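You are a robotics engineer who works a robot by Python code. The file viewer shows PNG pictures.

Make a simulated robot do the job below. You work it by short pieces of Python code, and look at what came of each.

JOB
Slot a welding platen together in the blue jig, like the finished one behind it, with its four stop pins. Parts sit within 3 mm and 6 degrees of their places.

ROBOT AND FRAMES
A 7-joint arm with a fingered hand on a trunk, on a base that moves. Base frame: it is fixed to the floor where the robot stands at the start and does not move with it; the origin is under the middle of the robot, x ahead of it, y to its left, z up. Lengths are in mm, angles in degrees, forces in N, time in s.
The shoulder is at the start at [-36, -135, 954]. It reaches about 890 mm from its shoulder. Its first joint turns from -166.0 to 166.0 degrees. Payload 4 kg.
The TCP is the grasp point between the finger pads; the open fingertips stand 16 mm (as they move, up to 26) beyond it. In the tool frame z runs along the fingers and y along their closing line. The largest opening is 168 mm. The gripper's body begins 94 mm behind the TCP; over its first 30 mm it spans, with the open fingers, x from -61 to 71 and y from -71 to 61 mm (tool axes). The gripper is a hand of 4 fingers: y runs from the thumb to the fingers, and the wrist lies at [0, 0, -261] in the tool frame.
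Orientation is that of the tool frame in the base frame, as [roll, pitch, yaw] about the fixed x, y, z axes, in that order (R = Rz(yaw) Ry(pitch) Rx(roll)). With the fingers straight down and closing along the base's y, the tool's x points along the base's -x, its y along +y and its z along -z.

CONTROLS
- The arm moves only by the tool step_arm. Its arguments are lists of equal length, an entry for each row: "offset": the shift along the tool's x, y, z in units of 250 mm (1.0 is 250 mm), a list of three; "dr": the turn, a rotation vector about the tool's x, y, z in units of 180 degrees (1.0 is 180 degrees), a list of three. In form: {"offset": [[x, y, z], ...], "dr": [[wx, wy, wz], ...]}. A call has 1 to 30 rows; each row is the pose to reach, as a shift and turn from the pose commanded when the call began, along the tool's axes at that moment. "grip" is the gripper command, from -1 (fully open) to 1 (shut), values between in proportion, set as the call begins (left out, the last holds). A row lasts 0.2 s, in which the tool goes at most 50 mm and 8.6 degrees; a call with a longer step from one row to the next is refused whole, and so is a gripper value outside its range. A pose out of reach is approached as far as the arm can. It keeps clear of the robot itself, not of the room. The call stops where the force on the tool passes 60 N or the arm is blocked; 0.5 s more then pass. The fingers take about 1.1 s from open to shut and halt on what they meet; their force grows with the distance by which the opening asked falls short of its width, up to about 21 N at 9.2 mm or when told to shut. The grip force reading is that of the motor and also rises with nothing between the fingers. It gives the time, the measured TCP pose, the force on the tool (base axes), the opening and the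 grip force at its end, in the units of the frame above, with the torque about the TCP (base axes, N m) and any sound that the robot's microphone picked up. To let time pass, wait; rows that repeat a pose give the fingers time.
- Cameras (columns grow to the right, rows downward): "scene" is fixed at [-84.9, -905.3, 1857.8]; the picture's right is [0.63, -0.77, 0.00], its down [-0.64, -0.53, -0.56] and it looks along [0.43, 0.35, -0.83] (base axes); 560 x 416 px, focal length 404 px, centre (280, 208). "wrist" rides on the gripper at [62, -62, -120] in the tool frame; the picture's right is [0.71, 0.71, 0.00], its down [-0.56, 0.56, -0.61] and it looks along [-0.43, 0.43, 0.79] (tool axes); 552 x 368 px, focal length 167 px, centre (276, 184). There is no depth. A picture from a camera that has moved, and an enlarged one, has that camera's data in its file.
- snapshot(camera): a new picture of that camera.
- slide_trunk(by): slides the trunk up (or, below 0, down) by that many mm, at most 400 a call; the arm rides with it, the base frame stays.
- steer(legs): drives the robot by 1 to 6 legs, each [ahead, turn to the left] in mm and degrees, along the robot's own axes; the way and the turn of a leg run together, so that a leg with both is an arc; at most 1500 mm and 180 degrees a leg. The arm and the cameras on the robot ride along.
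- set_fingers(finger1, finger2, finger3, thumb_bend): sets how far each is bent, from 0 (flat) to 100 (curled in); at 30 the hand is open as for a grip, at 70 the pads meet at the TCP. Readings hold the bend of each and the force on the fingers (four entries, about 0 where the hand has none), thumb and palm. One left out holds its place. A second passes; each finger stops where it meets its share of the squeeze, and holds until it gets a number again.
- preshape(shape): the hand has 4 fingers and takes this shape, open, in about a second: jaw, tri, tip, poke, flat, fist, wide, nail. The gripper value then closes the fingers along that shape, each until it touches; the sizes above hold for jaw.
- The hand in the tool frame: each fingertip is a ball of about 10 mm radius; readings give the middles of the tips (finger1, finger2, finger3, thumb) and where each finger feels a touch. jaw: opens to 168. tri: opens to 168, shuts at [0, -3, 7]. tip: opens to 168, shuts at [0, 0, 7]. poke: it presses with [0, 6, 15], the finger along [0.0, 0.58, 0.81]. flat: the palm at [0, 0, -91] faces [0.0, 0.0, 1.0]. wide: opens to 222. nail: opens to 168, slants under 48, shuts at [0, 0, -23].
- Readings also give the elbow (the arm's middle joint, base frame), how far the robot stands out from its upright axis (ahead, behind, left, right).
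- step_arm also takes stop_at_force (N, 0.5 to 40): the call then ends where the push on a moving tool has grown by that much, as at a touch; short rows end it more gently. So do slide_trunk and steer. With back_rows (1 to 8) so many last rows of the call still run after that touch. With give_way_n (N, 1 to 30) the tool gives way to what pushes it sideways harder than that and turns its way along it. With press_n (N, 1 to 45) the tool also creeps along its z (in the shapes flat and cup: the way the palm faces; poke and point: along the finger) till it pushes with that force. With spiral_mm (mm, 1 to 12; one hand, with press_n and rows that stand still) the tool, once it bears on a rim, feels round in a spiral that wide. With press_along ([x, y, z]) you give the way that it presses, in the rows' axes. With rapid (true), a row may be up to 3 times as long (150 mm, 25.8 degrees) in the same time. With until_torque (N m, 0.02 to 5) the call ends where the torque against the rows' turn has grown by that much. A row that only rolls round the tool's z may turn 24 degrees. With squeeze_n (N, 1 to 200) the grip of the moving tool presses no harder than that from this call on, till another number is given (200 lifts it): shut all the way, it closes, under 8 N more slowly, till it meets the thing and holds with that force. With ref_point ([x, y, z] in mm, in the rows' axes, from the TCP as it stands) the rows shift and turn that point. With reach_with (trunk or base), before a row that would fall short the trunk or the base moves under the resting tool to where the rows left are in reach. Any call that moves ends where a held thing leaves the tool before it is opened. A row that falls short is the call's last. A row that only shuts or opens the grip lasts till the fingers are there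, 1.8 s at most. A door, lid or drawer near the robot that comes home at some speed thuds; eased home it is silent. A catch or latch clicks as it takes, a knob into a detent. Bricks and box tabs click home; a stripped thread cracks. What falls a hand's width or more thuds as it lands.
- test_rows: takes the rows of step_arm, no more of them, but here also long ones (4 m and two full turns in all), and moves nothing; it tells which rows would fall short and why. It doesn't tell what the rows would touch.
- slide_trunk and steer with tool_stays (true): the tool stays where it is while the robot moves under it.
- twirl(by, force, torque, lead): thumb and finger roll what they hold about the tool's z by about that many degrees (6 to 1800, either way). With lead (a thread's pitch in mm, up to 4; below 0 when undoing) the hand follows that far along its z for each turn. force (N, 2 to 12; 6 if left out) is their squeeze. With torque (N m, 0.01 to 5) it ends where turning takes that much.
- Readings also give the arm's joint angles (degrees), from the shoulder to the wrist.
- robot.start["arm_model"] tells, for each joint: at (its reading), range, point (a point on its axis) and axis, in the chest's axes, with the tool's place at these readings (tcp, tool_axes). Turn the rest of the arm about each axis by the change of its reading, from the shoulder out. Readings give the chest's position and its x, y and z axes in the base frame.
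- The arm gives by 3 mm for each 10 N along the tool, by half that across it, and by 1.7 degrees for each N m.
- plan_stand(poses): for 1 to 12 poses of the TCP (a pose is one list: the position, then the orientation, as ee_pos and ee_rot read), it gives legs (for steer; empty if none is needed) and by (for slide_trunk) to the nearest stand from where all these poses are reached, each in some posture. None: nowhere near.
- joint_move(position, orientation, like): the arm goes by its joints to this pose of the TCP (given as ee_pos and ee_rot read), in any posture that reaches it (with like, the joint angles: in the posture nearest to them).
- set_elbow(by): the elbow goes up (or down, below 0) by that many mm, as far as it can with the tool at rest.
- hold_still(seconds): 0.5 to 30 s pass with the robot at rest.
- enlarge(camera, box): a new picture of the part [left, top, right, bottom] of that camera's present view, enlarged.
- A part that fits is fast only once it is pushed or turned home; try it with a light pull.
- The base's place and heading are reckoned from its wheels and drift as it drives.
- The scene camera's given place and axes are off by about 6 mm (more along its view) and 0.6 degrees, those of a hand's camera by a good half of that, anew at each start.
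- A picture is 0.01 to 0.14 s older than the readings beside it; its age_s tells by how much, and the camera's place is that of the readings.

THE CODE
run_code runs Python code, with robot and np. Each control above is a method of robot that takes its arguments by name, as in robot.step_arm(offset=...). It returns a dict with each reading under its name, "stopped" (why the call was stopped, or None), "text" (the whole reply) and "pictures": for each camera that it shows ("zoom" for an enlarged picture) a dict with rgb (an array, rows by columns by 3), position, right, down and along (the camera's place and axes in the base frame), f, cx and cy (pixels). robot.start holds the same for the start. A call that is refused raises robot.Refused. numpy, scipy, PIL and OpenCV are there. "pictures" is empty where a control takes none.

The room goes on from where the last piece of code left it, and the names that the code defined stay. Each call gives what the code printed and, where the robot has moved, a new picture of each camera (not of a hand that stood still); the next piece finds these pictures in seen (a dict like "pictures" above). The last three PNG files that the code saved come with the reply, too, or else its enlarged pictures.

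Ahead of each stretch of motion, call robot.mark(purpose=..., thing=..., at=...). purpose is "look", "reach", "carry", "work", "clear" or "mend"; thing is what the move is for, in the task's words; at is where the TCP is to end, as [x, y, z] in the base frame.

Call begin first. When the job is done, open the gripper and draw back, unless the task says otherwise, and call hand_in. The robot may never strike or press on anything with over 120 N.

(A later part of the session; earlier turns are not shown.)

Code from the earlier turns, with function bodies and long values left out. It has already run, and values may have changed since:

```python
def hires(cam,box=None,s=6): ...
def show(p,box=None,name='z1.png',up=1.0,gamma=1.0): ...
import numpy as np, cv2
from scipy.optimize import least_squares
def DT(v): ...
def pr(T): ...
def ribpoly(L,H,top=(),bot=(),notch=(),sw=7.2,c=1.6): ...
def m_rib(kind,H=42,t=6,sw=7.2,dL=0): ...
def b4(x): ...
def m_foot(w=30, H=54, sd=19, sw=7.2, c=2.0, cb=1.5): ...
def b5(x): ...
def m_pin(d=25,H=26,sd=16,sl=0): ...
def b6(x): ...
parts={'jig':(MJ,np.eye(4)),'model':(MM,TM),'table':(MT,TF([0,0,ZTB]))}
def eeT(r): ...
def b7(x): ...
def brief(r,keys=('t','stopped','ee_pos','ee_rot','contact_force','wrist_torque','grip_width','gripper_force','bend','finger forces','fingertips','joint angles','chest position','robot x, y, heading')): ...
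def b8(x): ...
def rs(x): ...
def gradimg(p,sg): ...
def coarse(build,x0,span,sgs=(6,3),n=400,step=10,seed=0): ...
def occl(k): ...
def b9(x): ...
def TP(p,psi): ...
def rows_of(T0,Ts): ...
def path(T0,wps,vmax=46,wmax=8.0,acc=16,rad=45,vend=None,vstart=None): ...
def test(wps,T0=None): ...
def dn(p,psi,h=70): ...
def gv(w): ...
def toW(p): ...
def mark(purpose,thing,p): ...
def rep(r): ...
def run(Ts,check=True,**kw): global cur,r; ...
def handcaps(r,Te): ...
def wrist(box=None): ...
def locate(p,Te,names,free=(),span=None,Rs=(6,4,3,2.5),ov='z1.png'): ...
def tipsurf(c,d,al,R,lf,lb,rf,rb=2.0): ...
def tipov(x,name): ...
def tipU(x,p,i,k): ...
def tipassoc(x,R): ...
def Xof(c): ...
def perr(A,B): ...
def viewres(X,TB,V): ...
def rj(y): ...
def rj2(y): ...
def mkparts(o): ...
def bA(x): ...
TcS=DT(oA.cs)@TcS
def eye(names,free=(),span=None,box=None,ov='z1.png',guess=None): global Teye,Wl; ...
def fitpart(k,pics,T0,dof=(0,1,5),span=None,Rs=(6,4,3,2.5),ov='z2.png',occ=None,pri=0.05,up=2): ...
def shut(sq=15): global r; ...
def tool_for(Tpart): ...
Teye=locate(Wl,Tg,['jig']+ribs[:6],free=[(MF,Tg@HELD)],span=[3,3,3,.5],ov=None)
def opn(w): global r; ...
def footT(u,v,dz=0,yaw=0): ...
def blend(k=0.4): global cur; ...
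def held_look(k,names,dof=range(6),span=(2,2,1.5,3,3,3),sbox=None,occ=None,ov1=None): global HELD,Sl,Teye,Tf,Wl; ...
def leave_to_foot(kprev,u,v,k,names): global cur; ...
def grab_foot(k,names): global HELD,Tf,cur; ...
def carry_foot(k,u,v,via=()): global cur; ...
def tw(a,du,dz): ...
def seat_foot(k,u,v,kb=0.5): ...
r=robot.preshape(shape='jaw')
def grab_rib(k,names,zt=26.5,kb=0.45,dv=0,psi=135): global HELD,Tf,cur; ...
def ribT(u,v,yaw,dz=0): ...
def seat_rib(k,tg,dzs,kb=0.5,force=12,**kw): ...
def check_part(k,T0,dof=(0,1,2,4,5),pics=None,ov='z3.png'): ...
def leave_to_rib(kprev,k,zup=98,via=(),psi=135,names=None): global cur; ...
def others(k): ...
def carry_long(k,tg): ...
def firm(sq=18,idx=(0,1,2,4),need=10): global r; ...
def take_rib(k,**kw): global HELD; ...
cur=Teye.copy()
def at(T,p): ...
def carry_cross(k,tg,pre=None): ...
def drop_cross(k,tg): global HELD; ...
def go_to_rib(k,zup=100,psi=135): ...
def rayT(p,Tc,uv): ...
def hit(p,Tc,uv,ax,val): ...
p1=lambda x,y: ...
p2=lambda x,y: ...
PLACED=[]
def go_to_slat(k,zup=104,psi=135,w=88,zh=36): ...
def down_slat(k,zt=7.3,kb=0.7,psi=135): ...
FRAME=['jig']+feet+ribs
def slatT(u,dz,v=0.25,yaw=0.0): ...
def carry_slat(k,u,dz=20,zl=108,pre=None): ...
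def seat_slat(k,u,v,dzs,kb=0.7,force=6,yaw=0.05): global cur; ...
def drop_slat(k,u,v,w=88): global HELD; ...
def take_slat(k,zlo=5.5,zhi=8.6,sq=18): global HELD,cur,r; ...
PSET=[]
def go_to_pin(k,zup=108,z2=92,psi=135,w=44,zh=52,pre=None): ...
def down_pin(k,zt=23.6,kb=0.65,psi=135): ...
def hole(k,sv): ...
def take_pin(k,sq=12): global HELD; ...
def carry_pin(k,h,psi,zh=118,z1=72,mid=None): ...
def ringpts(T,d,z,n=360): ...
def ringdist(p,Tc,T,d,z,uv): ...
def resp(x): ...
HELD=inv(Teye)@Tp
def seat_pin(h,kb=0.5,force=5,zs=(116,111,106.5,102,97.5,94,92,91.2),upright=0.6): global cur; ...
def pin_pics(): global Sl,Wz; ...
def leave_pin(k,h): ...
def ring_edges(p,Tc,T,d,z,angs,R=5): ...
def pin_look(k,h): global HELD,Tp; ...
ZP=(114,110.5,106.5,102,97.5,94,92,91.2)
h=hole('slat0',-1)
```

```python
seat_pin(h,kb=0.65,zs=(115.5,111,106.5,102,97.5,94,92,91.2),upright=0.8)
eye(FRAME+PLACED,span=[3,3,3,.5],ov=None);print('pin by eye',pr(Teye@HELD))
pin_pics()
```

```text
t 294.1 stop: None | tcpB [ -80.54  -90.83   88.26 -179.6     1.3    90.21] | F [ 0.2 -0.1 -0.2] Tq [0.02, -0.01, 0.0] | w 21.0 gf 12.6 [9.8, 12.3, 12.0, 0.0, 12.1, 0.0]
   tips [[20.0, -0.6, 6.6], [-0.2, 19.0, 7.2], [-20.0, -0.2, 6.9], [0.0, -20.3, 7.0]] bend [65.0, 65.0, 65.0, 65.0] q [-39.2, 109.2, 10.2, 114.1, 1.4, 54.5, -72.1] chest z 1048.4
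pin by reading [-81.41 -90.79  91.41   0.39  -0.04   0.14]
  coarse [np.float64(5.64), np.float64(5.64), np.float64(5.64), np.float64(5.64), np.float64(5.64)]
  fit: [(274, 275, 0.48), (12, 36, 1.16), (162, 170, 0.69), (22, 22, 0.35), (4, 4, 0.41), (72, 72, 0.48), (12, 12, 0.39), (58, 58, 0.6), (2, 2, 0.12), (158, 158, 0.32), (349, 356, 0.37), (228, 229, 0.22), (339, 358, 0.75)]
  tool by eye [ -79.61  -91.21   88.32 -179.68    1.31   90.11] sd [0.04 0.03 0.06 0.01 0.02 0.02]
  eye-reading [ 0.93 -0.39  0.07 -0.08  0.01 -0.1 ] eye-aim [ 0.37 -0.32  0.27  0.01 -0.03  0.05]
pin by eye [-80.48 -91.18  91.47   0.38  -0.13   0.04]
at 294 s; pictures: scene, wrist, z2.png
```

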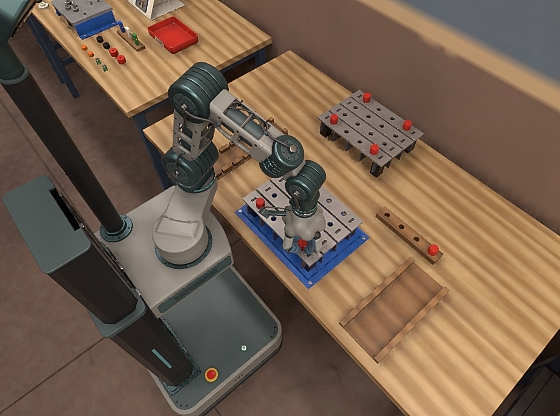

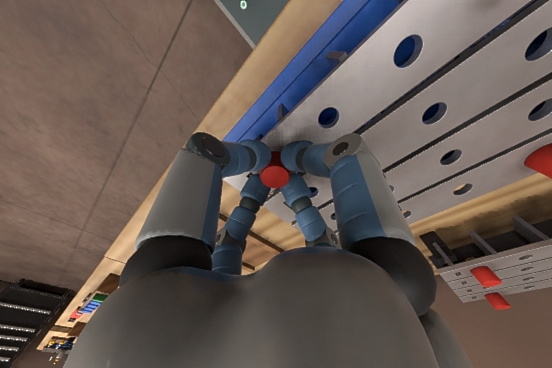

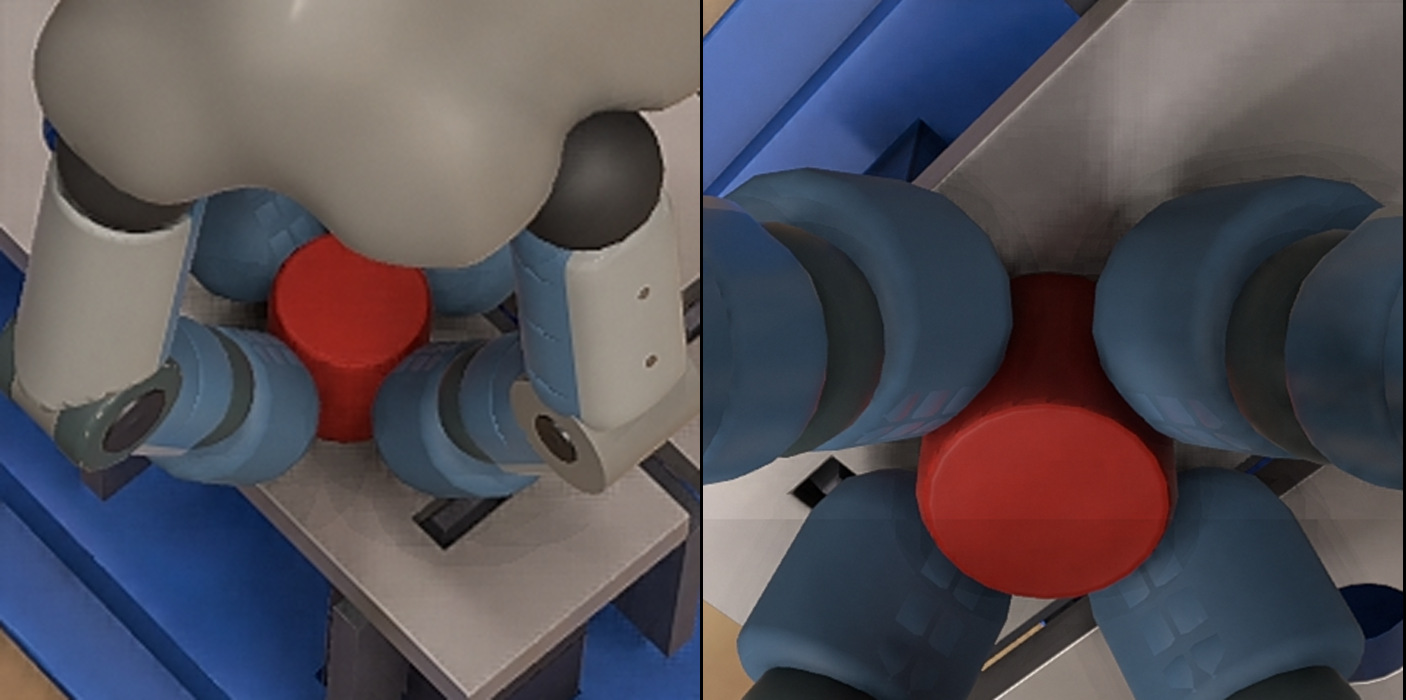

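```python
leave_pin('pin2',h)
go_to_pin('pin3',zup=126,z2=76,zh=50)
```

```text
t 295.2 stop: None | tcpB [ -80.43  -90.91   88.56 -179.6     1.3    90.21] | F [-0.5  0.4 -0.2] Tq [0.01, 0.01, 0.02] | w 44.5 gf 0.1 [0.0, 0.0, 0.0, 0.1, 0.0, 0.1]
   tips [[31.0, -0.2, 6.8], [0.0, 32.0, 6.4], [-32.1, -0.2, 7.3], [-0.2, -32.0, 6.7]] bend [60.0, 59.0, 59.0, 59.0] q [-39.2, 109.2, 10.2, 114.1, 1.4, 54.6, -72.1] chest z 1048.4
[-80. -91. 101.  90.] [-74. -95. 124.  90.] [ -45. -118.  120.   96.] [ -10. -146.  113.  102.] [  26. -175.  107.  107.] [  61. -203.  100.  113.] [  97. -231.   94.  119.] [ 132. -259.   87.  125.] [ 168. -287.   81.  131.] [ 193. -307.   73.  135.] [ 209. -319.   58.  135.] [ 214. -324.   50.  135.] t 298.0 stop: None | tcpB [ 212.14 -322.23   48.26 -179.8    -0.5   134.91] | F [ 0.1 -0.2 -0.2] Tq [0.02, 0.03, 0.02] | w 44.6 gf 0.1 [0.0, 0.1, 0.0, 0.0, 0.1, 0.0]
   tips [[32.4, 0.0, 6.1], [0.0, 32.0, 6.4], [-31.0, -0.7, 7.0], [-0.2, -32.0, 6.7]] bend [60.0, 59.0, 60.0, 59.0] q [23.1, 21.3, 67.0, 28.4, 1.5, 85.1, -91.8] chest z 1049.1
  coarse [np.float64(5.26), np.float64(5.26), np.float64(5.26), np.float64(5.26), np.float64(5.26)]
  fit: [(96, 106, 0.68), (118, 118, 0.43), (418, 428, 0.33)]
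  tool by eye [ 212.79 -321.8    48.45 -179.79   -0.46  134.85] sd [0.13 0.09 0.18 0.03 0.01 0.06]
  eye-reading [ 0.65  0.44  0.2   0.01  0.04 -0.06] eye-aim [-1.66  2.2  -1.55  0.21 -0.46 -0.15]
at 298 s; pictures: scene, wrist, z1.png
```

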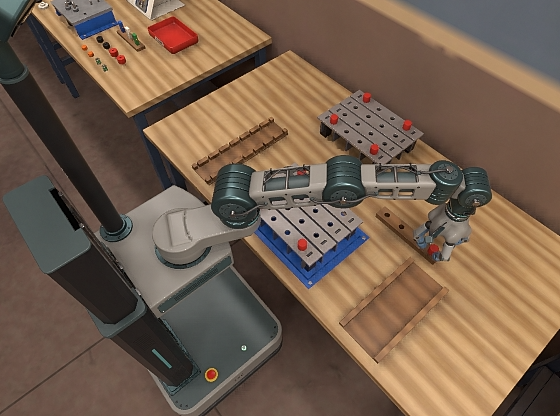

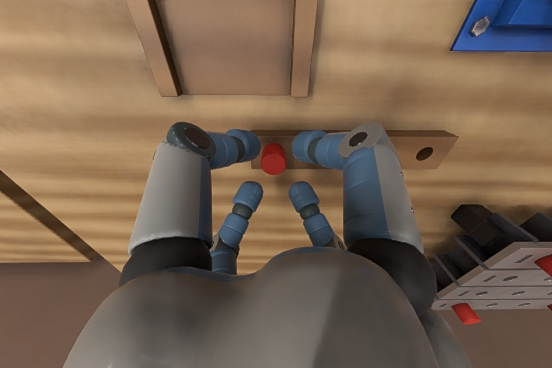

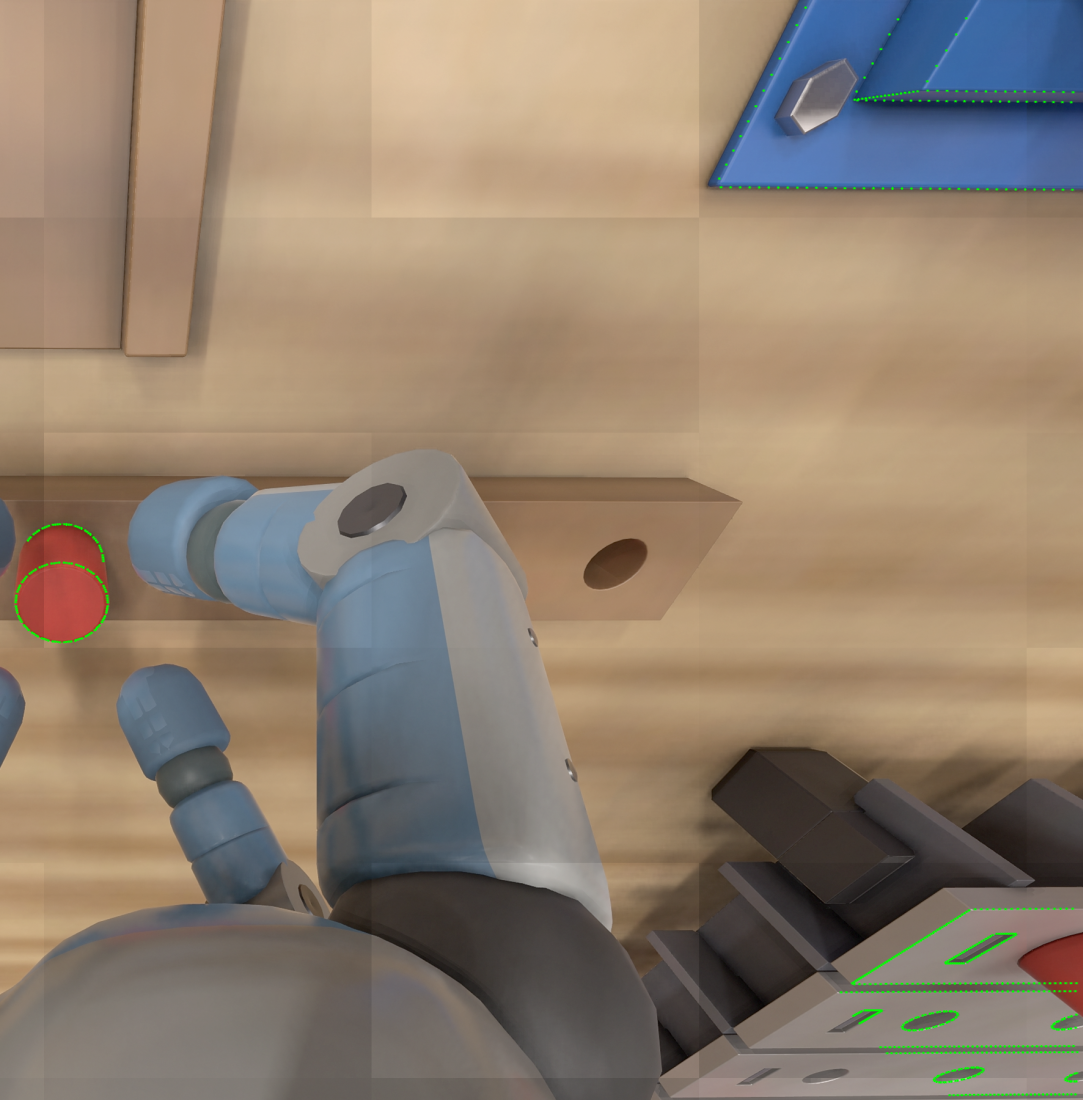

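```python
down_pin('pin3',kb=0.75)
```

```text
t 299.0 stop: None | tcpB [ 213.73 -325.5    21.76 -179.9     0.1   135.41] | F [-0.6  0.4  0.7] Tq [0.02, -0.03, 0.01] | w 44.6 gf 0.1 [0.0, 0.0, 0.1, 0.0, 0.0, 0.1]
   tips [[32.4, 0.0, 6.1], [0.0, 32.0, 6.4], [-31.0, -0.7, 7.0], [-0.2, -32.0, 6.7]] bend [60.0, 59.0, 60.0, 59.0] q [22.2, 22.9, 68.8, 29.9, 0.2, 81.2, -91.5] chest z 1049.1
  coarse [np.float64(5.52), np.float64(5.52), np.float64(5.52), np.float64(5.52), np.float64(5.52)]
  fit: [(112, 126, 0.64), (41, 41, 0.42), (156, 156, 0.3)]
  tool by eye [ 215.05 -325.33   23.26 -179.91    0.28  135.29] sd [0.15 0.16 0.29 0.05 0.02 0.1 ]
  eye-reading [ 1.32  0.17  1.5  -0.01  0.18 -0.13] eye-aim [ 0.6  -1.33 -0.34  0.09  0.28  0.29]
  fit: [(127, 144, 0.6)]
   pin3 [ 214.45 -323.97   26.4     0.      0.      0.  ] sd [0.06 0.07]
offset [-0.6   1.37  3.14]
at 299 s; pictures: scene, wrist, z1.png
```

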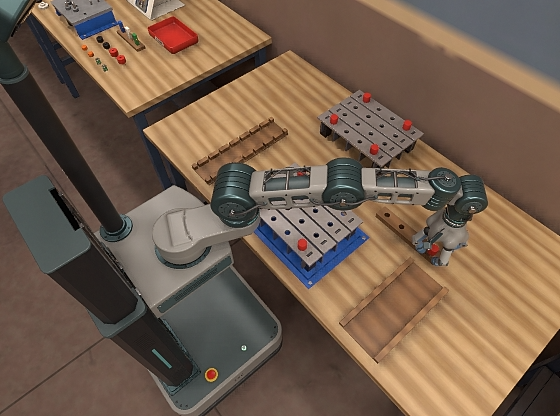

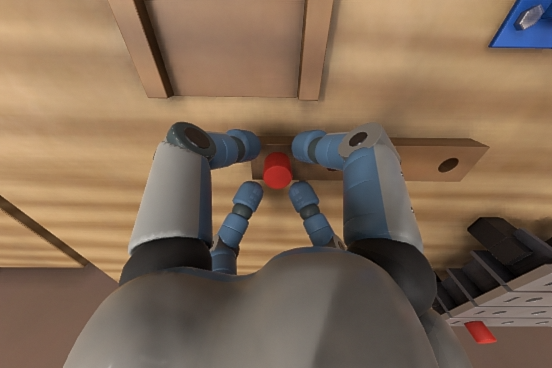

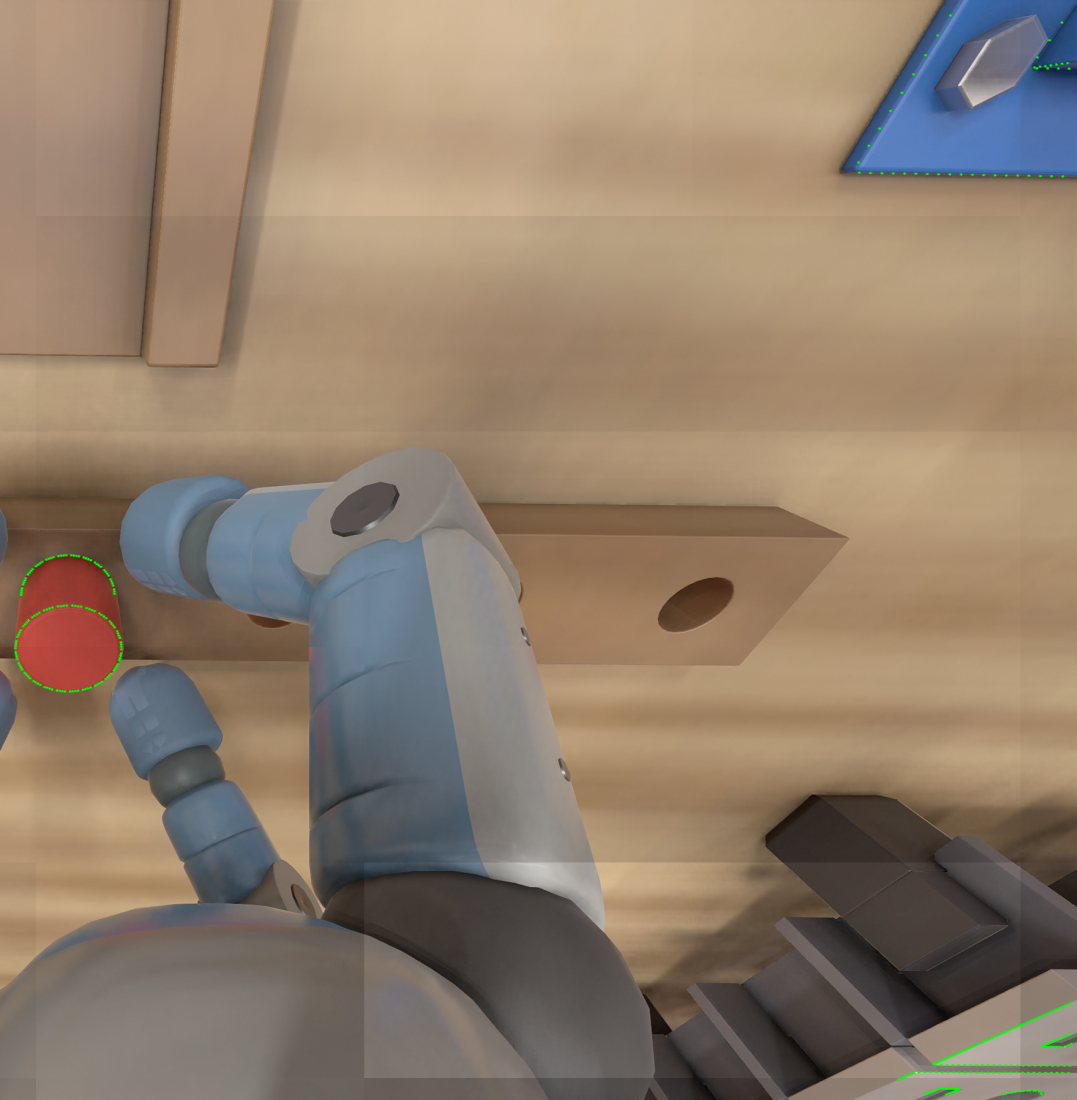

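```python
take_pin('pin3')
h=hole('slat3',-1);print(h)
carry_pin('pin3',h,85,zh=115,z1=68,mid=125)
pin_look('pin3',h)
```

```text
t 300.6 stop: None | tcpB [ 213.55 -325.64   21.46 -179.9     0.2   135.41] | F [0.7 0.  0.3] Tq [0.0, 0.0, 0.03] | w 21.6 gf 8.5 [6.5, 8.6, 7.5, 0.0, 8.3, 0.0]
   tips [[21.0, 0.7, 6.5], [-0.6, 21.6, 6.0], [-18.9, -0.1, 5.5], [0.5, -19.0, 5.7]] bend [65.0, 65.0, 66.0, 65.0] q [22.1, 23.0, 68.8, 29.9, 0.3, 81.1, -91.5] chest z 1049.1
   touch [[13.7, 0.6, 5.8], [0.6, 13.6, 5.5], [-11.7, 0.7, 5.4], [1.9, -12.4, 6.5]]
[[21.0, 0.7, 6.5], [-0.6, 21.6, 6.0], [-18.9, -0.1, 5.5], [0.5, -19.0, 5.7]] [6.5, 8.6, 7.5, 0.0, 8.3, 0.0]
[ 81.97 -89.75  67.56]
[ 215. -325.   34.  135.] [ 215. -324.   55.  135.] [ 208. -312.   74.  132.] [ 190. -281.   90.  126.] [ 171. -248.  107.  119.] [ 152. -214.  120.  111.] [ 136. -185.  122.  104.] [ 119. -155.  122.   97.] [ 104. -129.  121.   90.] [  95. -113.  121.   85.] [ 86. -97. 117.  85.] [ 82. -90. 115.  85.] t 303.3 stop: None | tcpB [ 81.32 -90.5  116.26 179.5   -0.2   85.21] | F [ 0.2  0.7 -1.6] Tq [0.0, -0.01, -0.05] | w 21.0 gf 12.2 [9.5, 12.4, 9.9, 0.0, 11.9, 0.1]
   tips [[19.6, -0.2, 6.5], [-0.5, 20.6, 6.1], [-18.9, -0.1, 5.5], [0.0, -18.7, 5.8]] bend [65.0, 65.0, 66.0, 65.0] q [-23.4, 72.3, 15.4, 101.0, -0.8, 63.4, -44.1] chest z 1048.8
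  coarse [np.float64(5.64), np.float64(5.64), np.float64(5.64), np.float64(5.64), np.float64(5.64)]
  fit: [(22, 23, 2.29), (14, 15, 0.57), (23, 30, 1.01), (107, 114, 0.9), (47, 150, 1.29), (7, 7, 1.74), (177, 184, 0.68), (20, 20, 1.39), (189, 201, 0.52), (367, 385, 0.59), (397, 406, 0.73), (311, 316, 0.83), (202, 222, 0.61)]
  tool by eye [ 81.63 -90.83 115.37 179.42  -0.14  85.06] sd [0.07 0.05 0.1  0.01 0.05 0.05]
  eye-reading [ 0.31 -0.32 -0.89 -0.08  0.06 -0.15] eye-aim [-0.34 -1.08  0.37 -0.58 -0.14  0.06]
pin [ 82.86 -89.72 118.69   1.16   0.32   0.  ] rms 0.63 tip-hole [ 0.66  0.83 11.24]
at 303 s; pictures: scene, wrist, z2.png
```

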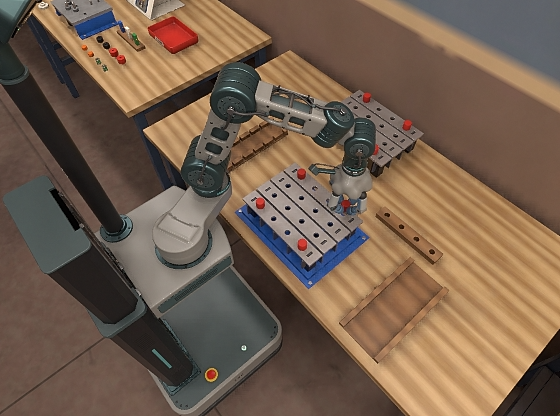

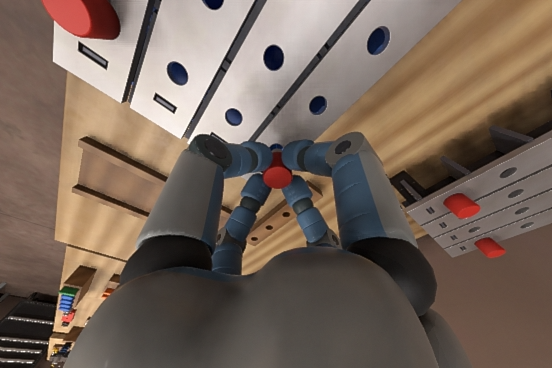

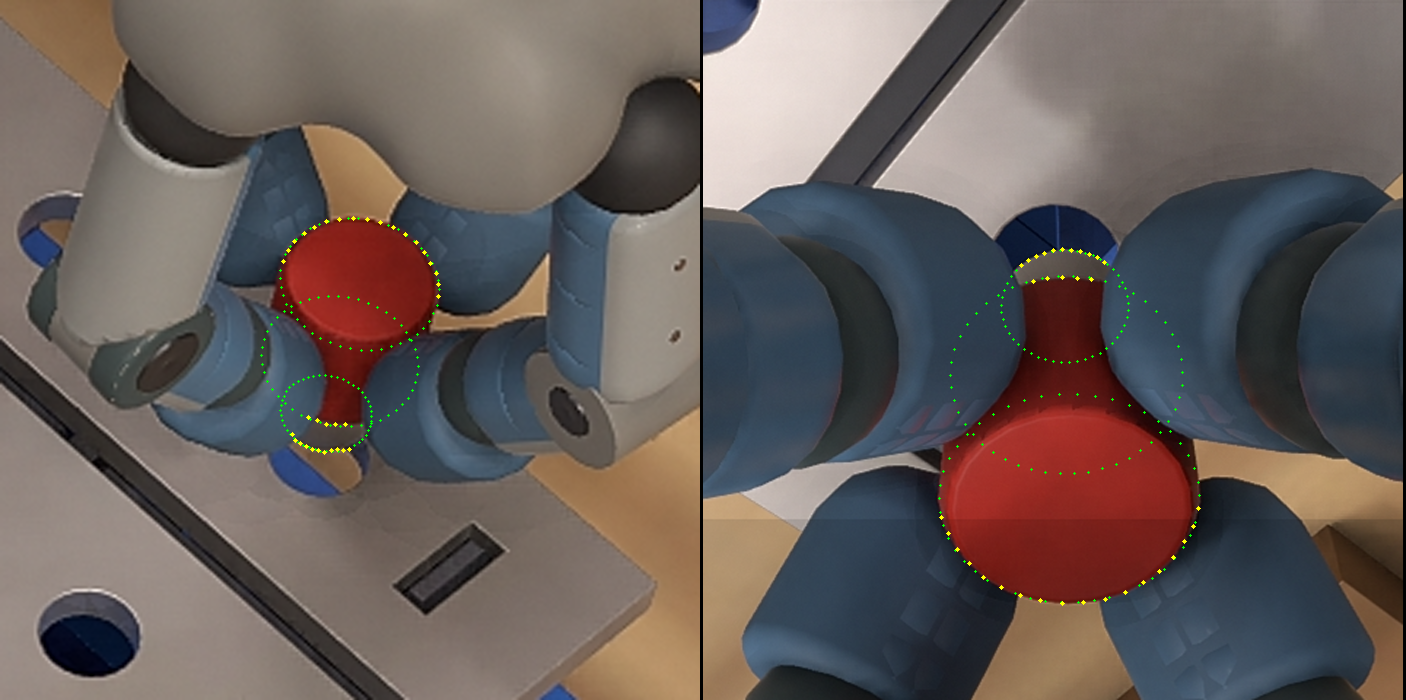

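```python
seat_pin(h,kb=0.65,zs=(115.5,111,106.5,102,97.5,94,92,91.2),upright=0.8)
eye(FRAME+PLACED,span=[3,3,3,.5],ov=None);print('pin by eye',pr(Teye@HELD))
pin_pics()
```

```text
t 305.4 stop: None | tcpB [ 79.84 -91.88  88.36 179.3    0.7   85.21] | F [-0.5 -0.6  0. ] Tq [-0.02, 0.0, 0.03] | w 20.8 gf 12.1 [10.8, 12.5, 10.7, 0.1, 11.1, 0.0]
   tips [[19.6, -0.2, 6.5], [-0.5, 20.6, 6.1], [-19.3, 0.3, 6.9], [0.0, -18.7, 5.8]] bend [65.0, 65.0, 66.0, 65.0] q [-24.3, 73.1, 17.4, 104.0, -0.1, 57.7, -44.8] chest z 1048.8
pin by reading [ 81.05 -90.73  91.67   0.31   0.28   0.15]
  coarse [np.float64(5.55), np.float64(5.55), np.float64(5.55), np.float64(5.55), np.float64(5.55)]
  fit: [(24, 25, 2.12), (6, 6, 0.49), (106, 113, 1.33), (10, 11, 0.59), (87, 185, 1.54), (8, 9, 1.09), (176, 183, 0.54), (17, 17, 1.4), (162, 176, 0.44), (322, 344, 0.51), (324, 341, 0.6), (247, 266, 0.91), (195, 204, 0.54)]
  tool by eye [ 80.6  -91.35  88.54 179.14   0.7   85.12] sd [0.04 0.02 0.08 0.01 0.04 0.04]
  eye-reading [ 0.76  0.54  0.18 -0.16 -0.   -0.09] eye-aim [-0.22 -0.31  0.65  0.02 -0.08  0.07]
pin by eye [ 81.81 -90.19  91.85   0.3    0.12   0.06]
at 305 s; pictures: scene, wrist, z2.png
```

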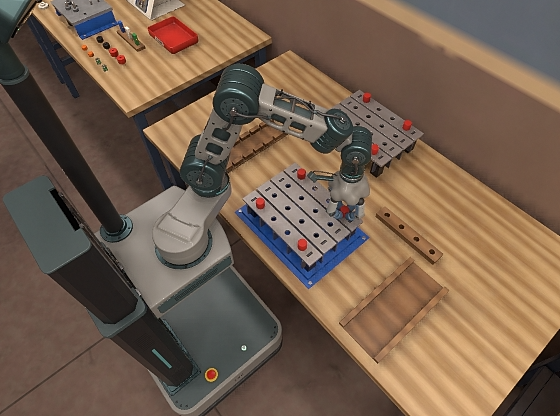

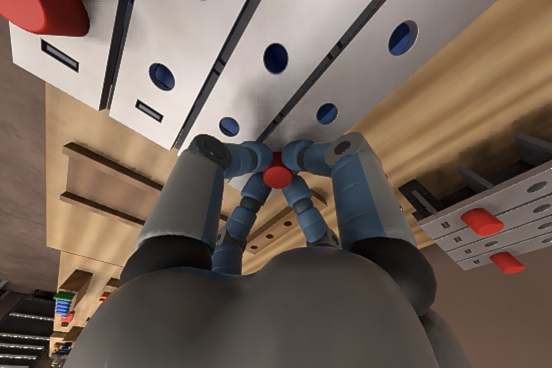

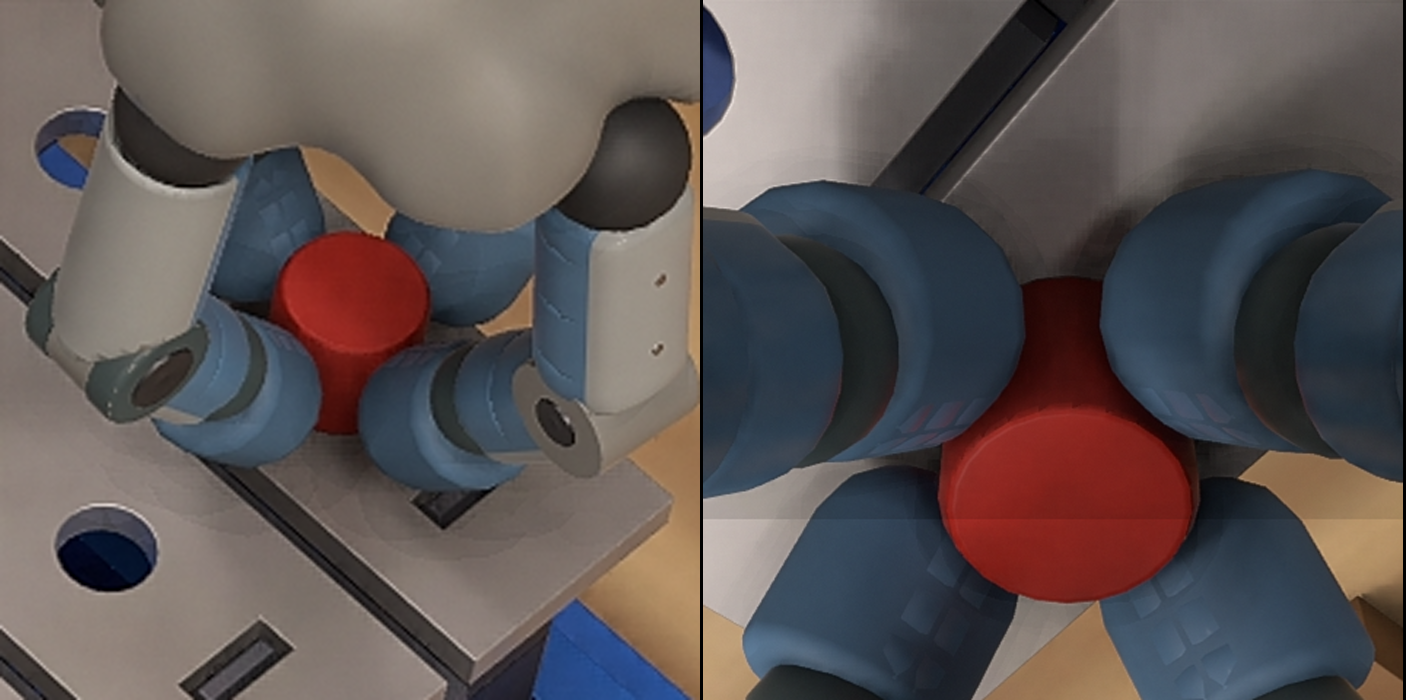

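```python
leave_pin('pin3',h)
p0=cur[:3,3];ps0=pr(cur)[5];E=TP([p0[0]+10,p0[1]-15,225],ps0);mark('clear','welding platen',E)
run(path(cur,[TP([p0[0],p0[1],140],ps0),E],vmax=40,acc=14,rad=[20]),grip=gv(130))
eye(FRAME+PLACED+PSET,span=[4,4,4,.7],ov='z1.png')
Sf=hires('scene',[228,158,376,294]);show(Sf,None,'z2.png',up=1.3)
Sa=hires('scene',None,s=2);show(Sa,None,'z3.png')
```

```text
t 306.6 stop: None | tcpB [ 80.2  -90.5   88.06 179.3    0.7   85.21] | F [ 0.2 -0.3  1.1] Tq [0.01, -0.04, -0.01] | w 44.2 gf 0.2 [0.0, 0.0, 0.0, 0.0, 0.0, 0.0]
   tips [[31.5, 0.2, 5.9], [0.2, 32.0, 6.9], [-32.1, 0.0, 6.7], [0.0, -32.0, 6.9]] bend [60.0, 59.0, 59.0, 60.0] q [-24.3, 73.1, 17.5, 104.1, 0.0, 57.5, -44.8] chest z 1048.8
t 308.2 stop: None | tcpB [  89.7  -106.17  225.66 -179.9     0.3    85.21] | F [-0.2  0.1 -0.7] Tq [0.02, 0.01, 0.02] | w 128.9 gf 0.0 [0.1, 0.0, 0.0, 0.0, 0.1, 0.1]
   tips [[75.5, -0.5, 6.3], [-0.4, 73.6, 7.3], [-73.9, 0.2, 6.1], [-0.2, -73.7, 6.6]] bend [39.0, 39.0, 39.0, 39.0] q [-15.6, 62.8, 11.0, 84.8, 1.9, 84.1, -45.1] chest z 1048.8
  coarse [np.float64(5.79), np.float64(5.79), np.float64(5.79), np.float64(5.79), np.float64(5.79)]
  fit: [(2, 2, 1.85), (3, 4, 0.68), (107, 108, 0.59), (7, 7, 1.71), (203, 268, 0.68), (15, 15, 1.18), (149, 149, 1.3), (34, 34, 1.19), (209, 211, 0.65), (527, 533, 0.61), (352, 358, 0.39), (410, 414, 0.46), (258, 258, 0.58), (71, 88, 1.65), (61, 71, 1.14)]
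  tool by eye [  90.11 -106.36  224.44  179.9     0.25   85.05] sd [0.25 0.19 0.14 0.01 0.07 0.08]
  eye-reading [ 0.41 -0.19 -1.22 -0.2  -0.05 -0.16] eye-aim [-0.6  -0.17 -0.56 -0.1   0.25 -0.04]
at 308 s; pictures: scene, wrist, z1.png, z2.png, z3.png
```

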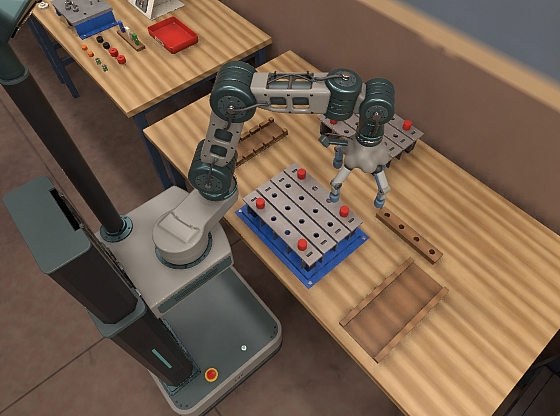

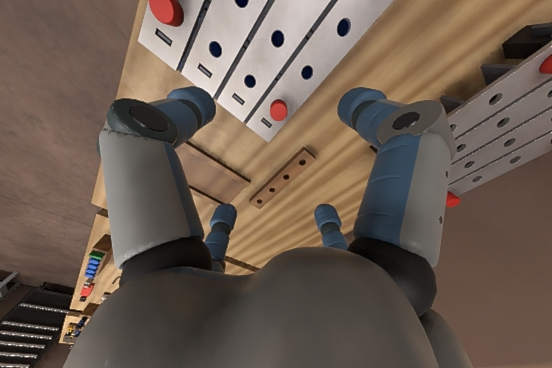

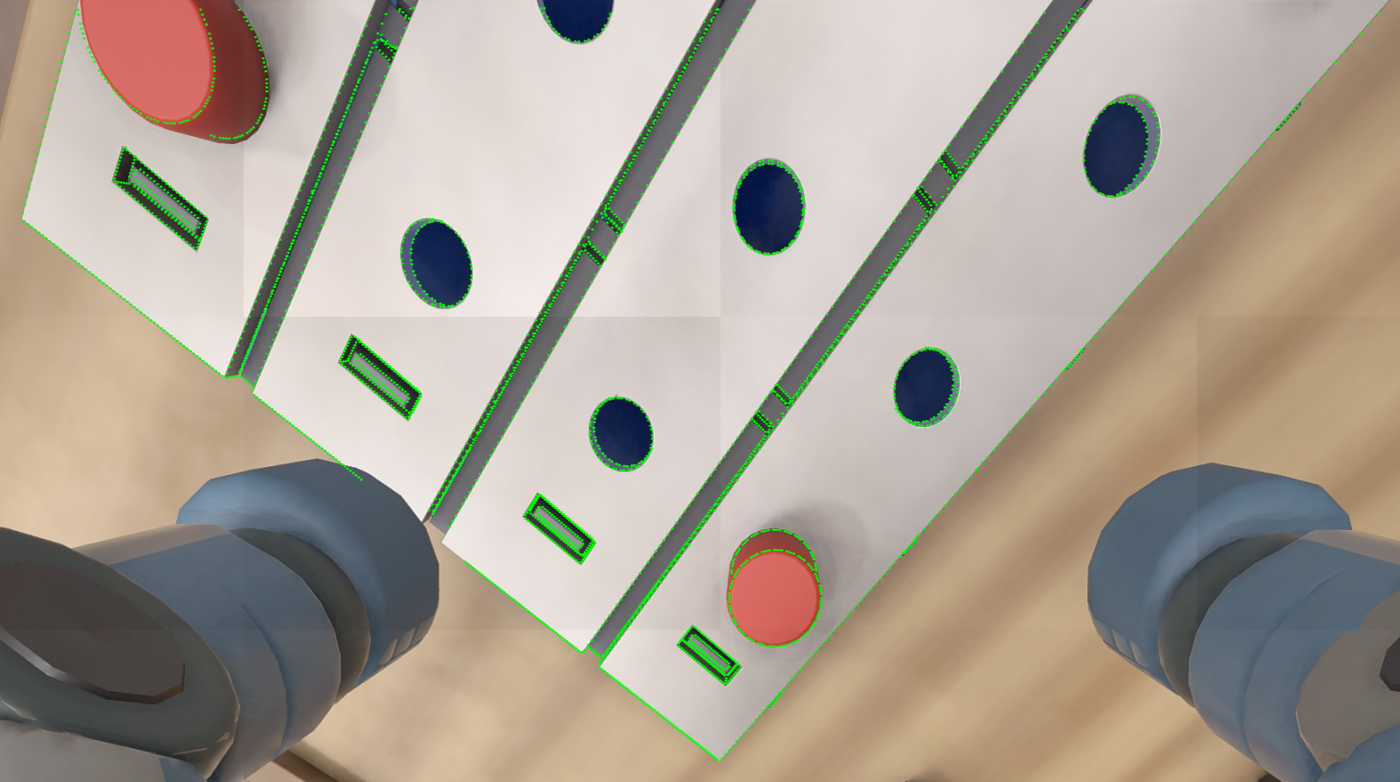

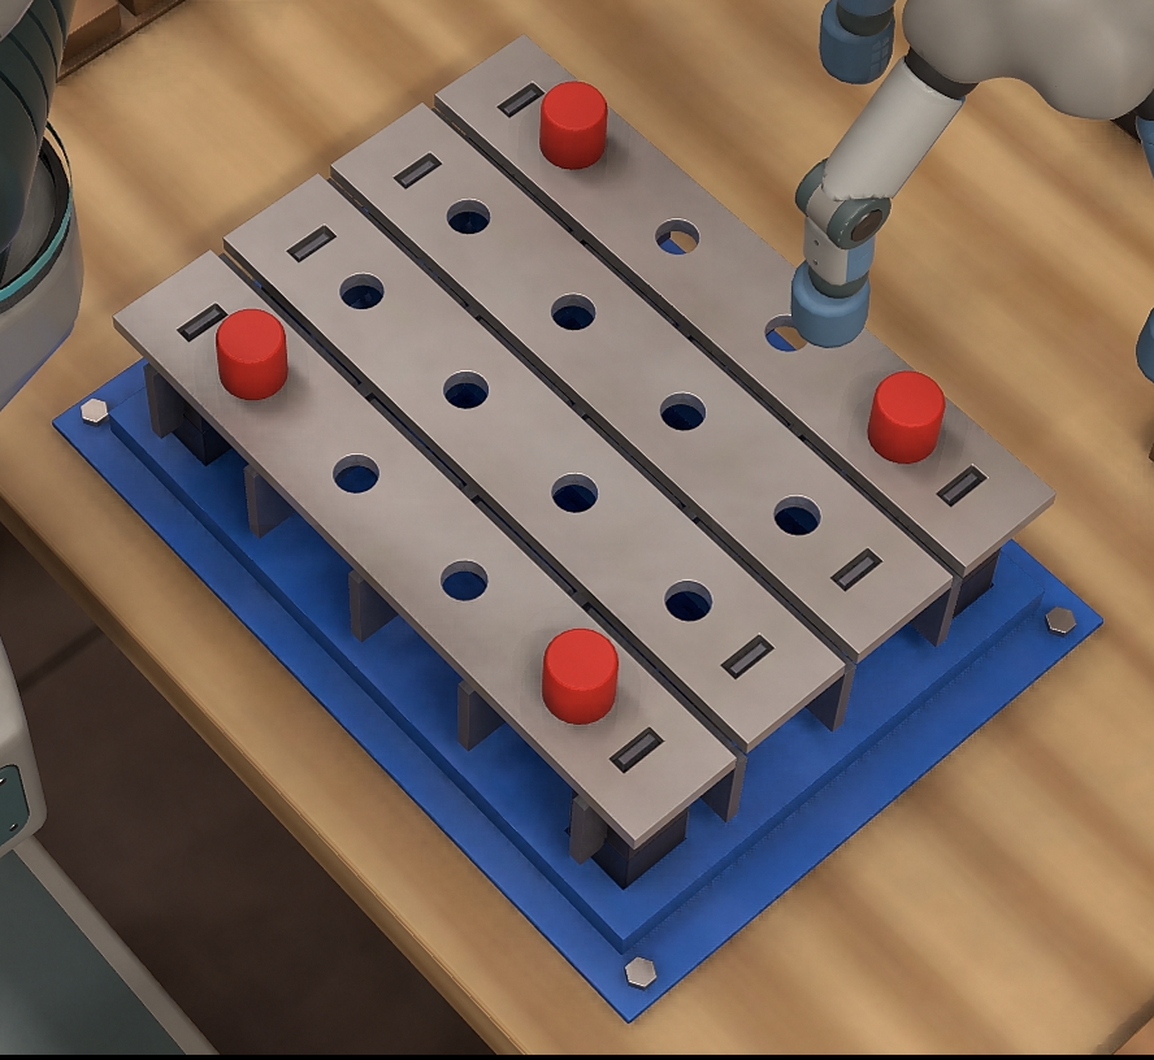

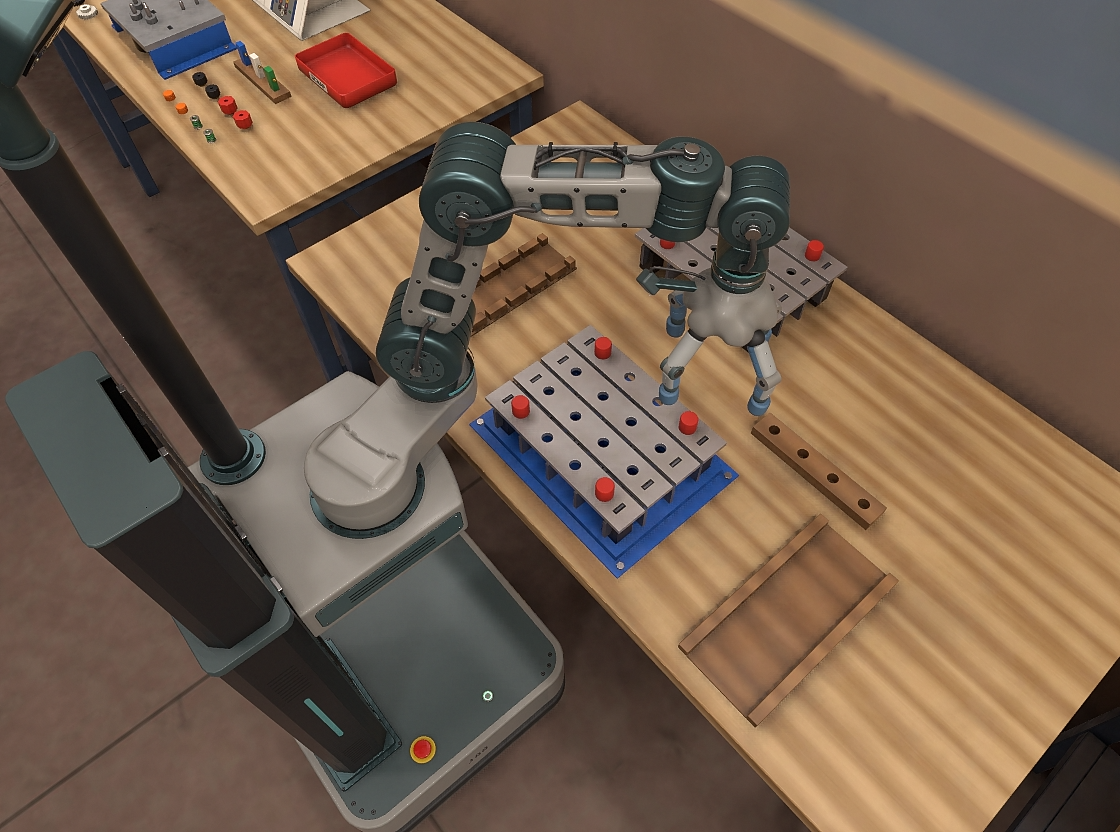

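```python
caps=handcaps(r,Teye)
for k in PLACED: fitpart(k,[(Sf,TcS,caps)],parts[k][1],dof=(0,1,2,3,5),ov=None,Rs=(4,3,2.5),pri=0.3)
for k in PSET:
    T0=parts[k][1];T=T0;x=np.zeros(2)
    for R in (3,2):
        obs=[(d,z,ring_edges(Sf,TcS,T,d,z,an,R)) for d,z,an in [(25.76,-23.85,np.arange(-70,71,10)),(25.76,-1,np.arange(105,256,10))]]
        s=least_squares(lambda x:np.concatenate([ringdist(Sf,TcS,T0@DT([*x,0,0,0,0]),d,z,uv) for d,z,uv in obs]),x,loss='soft_l1');x=s.x;T=T0@DT([*x,0,0,0,0])
    print(k,'off its hole, taken as seated:',x.round(2),'rms px',np.sqrt(np.mean(s.fun**2)).round(2))
show(Sf,[60,200,620,740],'z1.png',up=2,gamma=0.7)
```

```text
fit: [(542, 545, 0.23)]
   slat3 [82.86  0.79 66.23  0.22  0.05  0.1 ] sd [1.36 1.07 2.5  0.34 0.19]
  fit: [(681, 682, 0.11)]
   slat2 [-25.54   1.03  66.43   0.19   0.05  -0.  ] sd [0.78 0.77 1.76 0.25 0.11]
  fit: [(659, 661, 0.13)]
   slat1 [29.07  1.28 65.61  0.3   0.01  0.13] sd [0.93 0.81 1.87 0.26 0.14]
  fit: [(620, 621, 0.1)]
   slat0 [-80.66  -0.55  67.26   0.08  -0.01   0.02] sd [0.66 0.74 1.72 0.25 0.1 ]
pin0 off its hole, taken as seated: [ 0.08 -0.4 ] rms px 0.39
pin1 off its hole, taken as seated: [0.24 0.07] rms px 0.28
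pin2 off its hole, taken as seated: [-0.03 -0.46] rms px 0.28
pin3 off its hole, taken as seated: [-0.4  -0.44] rms px 0.3
at 308 s; pictures: z1.png
```

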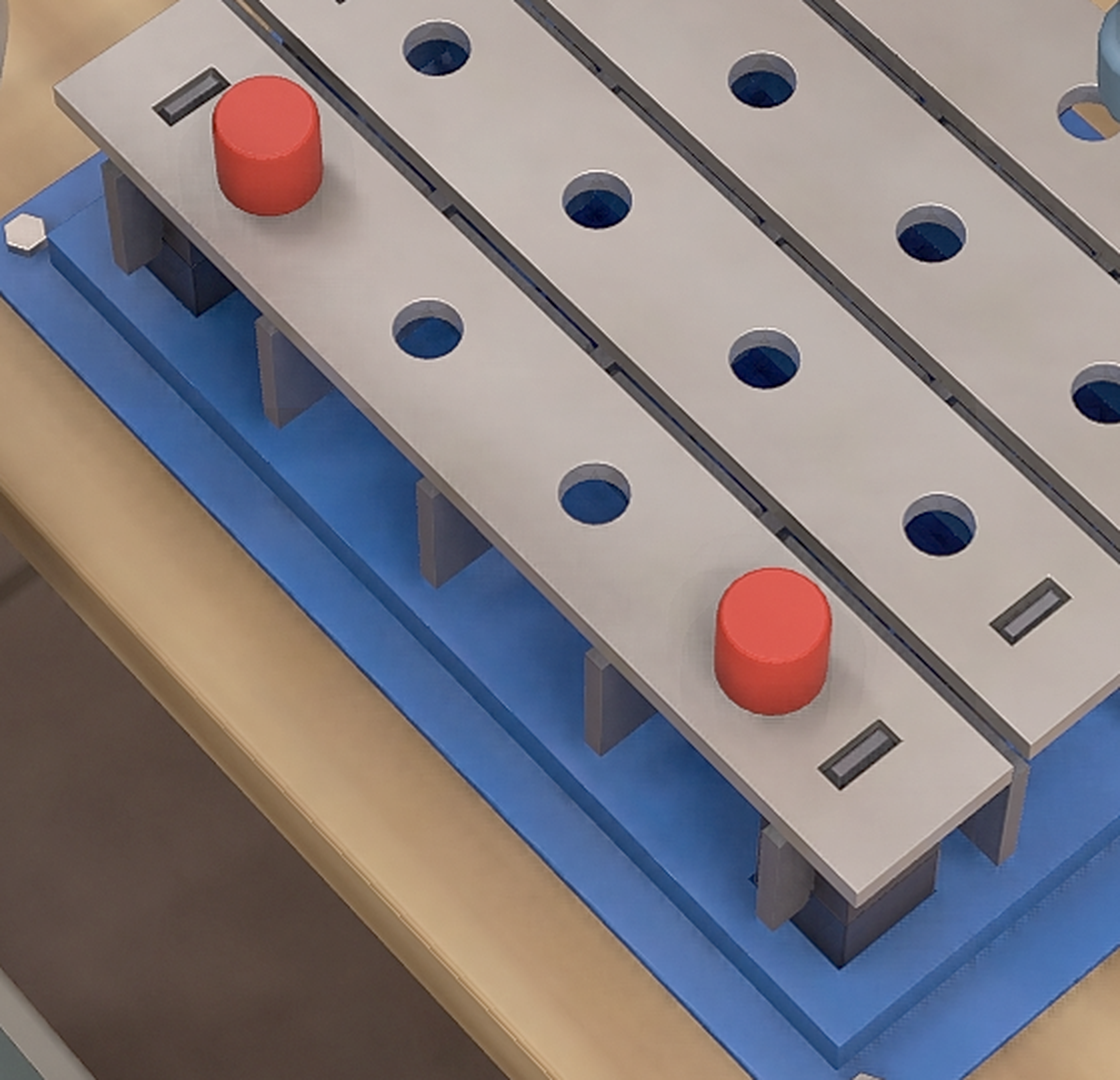

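Request:
hand_in()

```text
Handed in.
```

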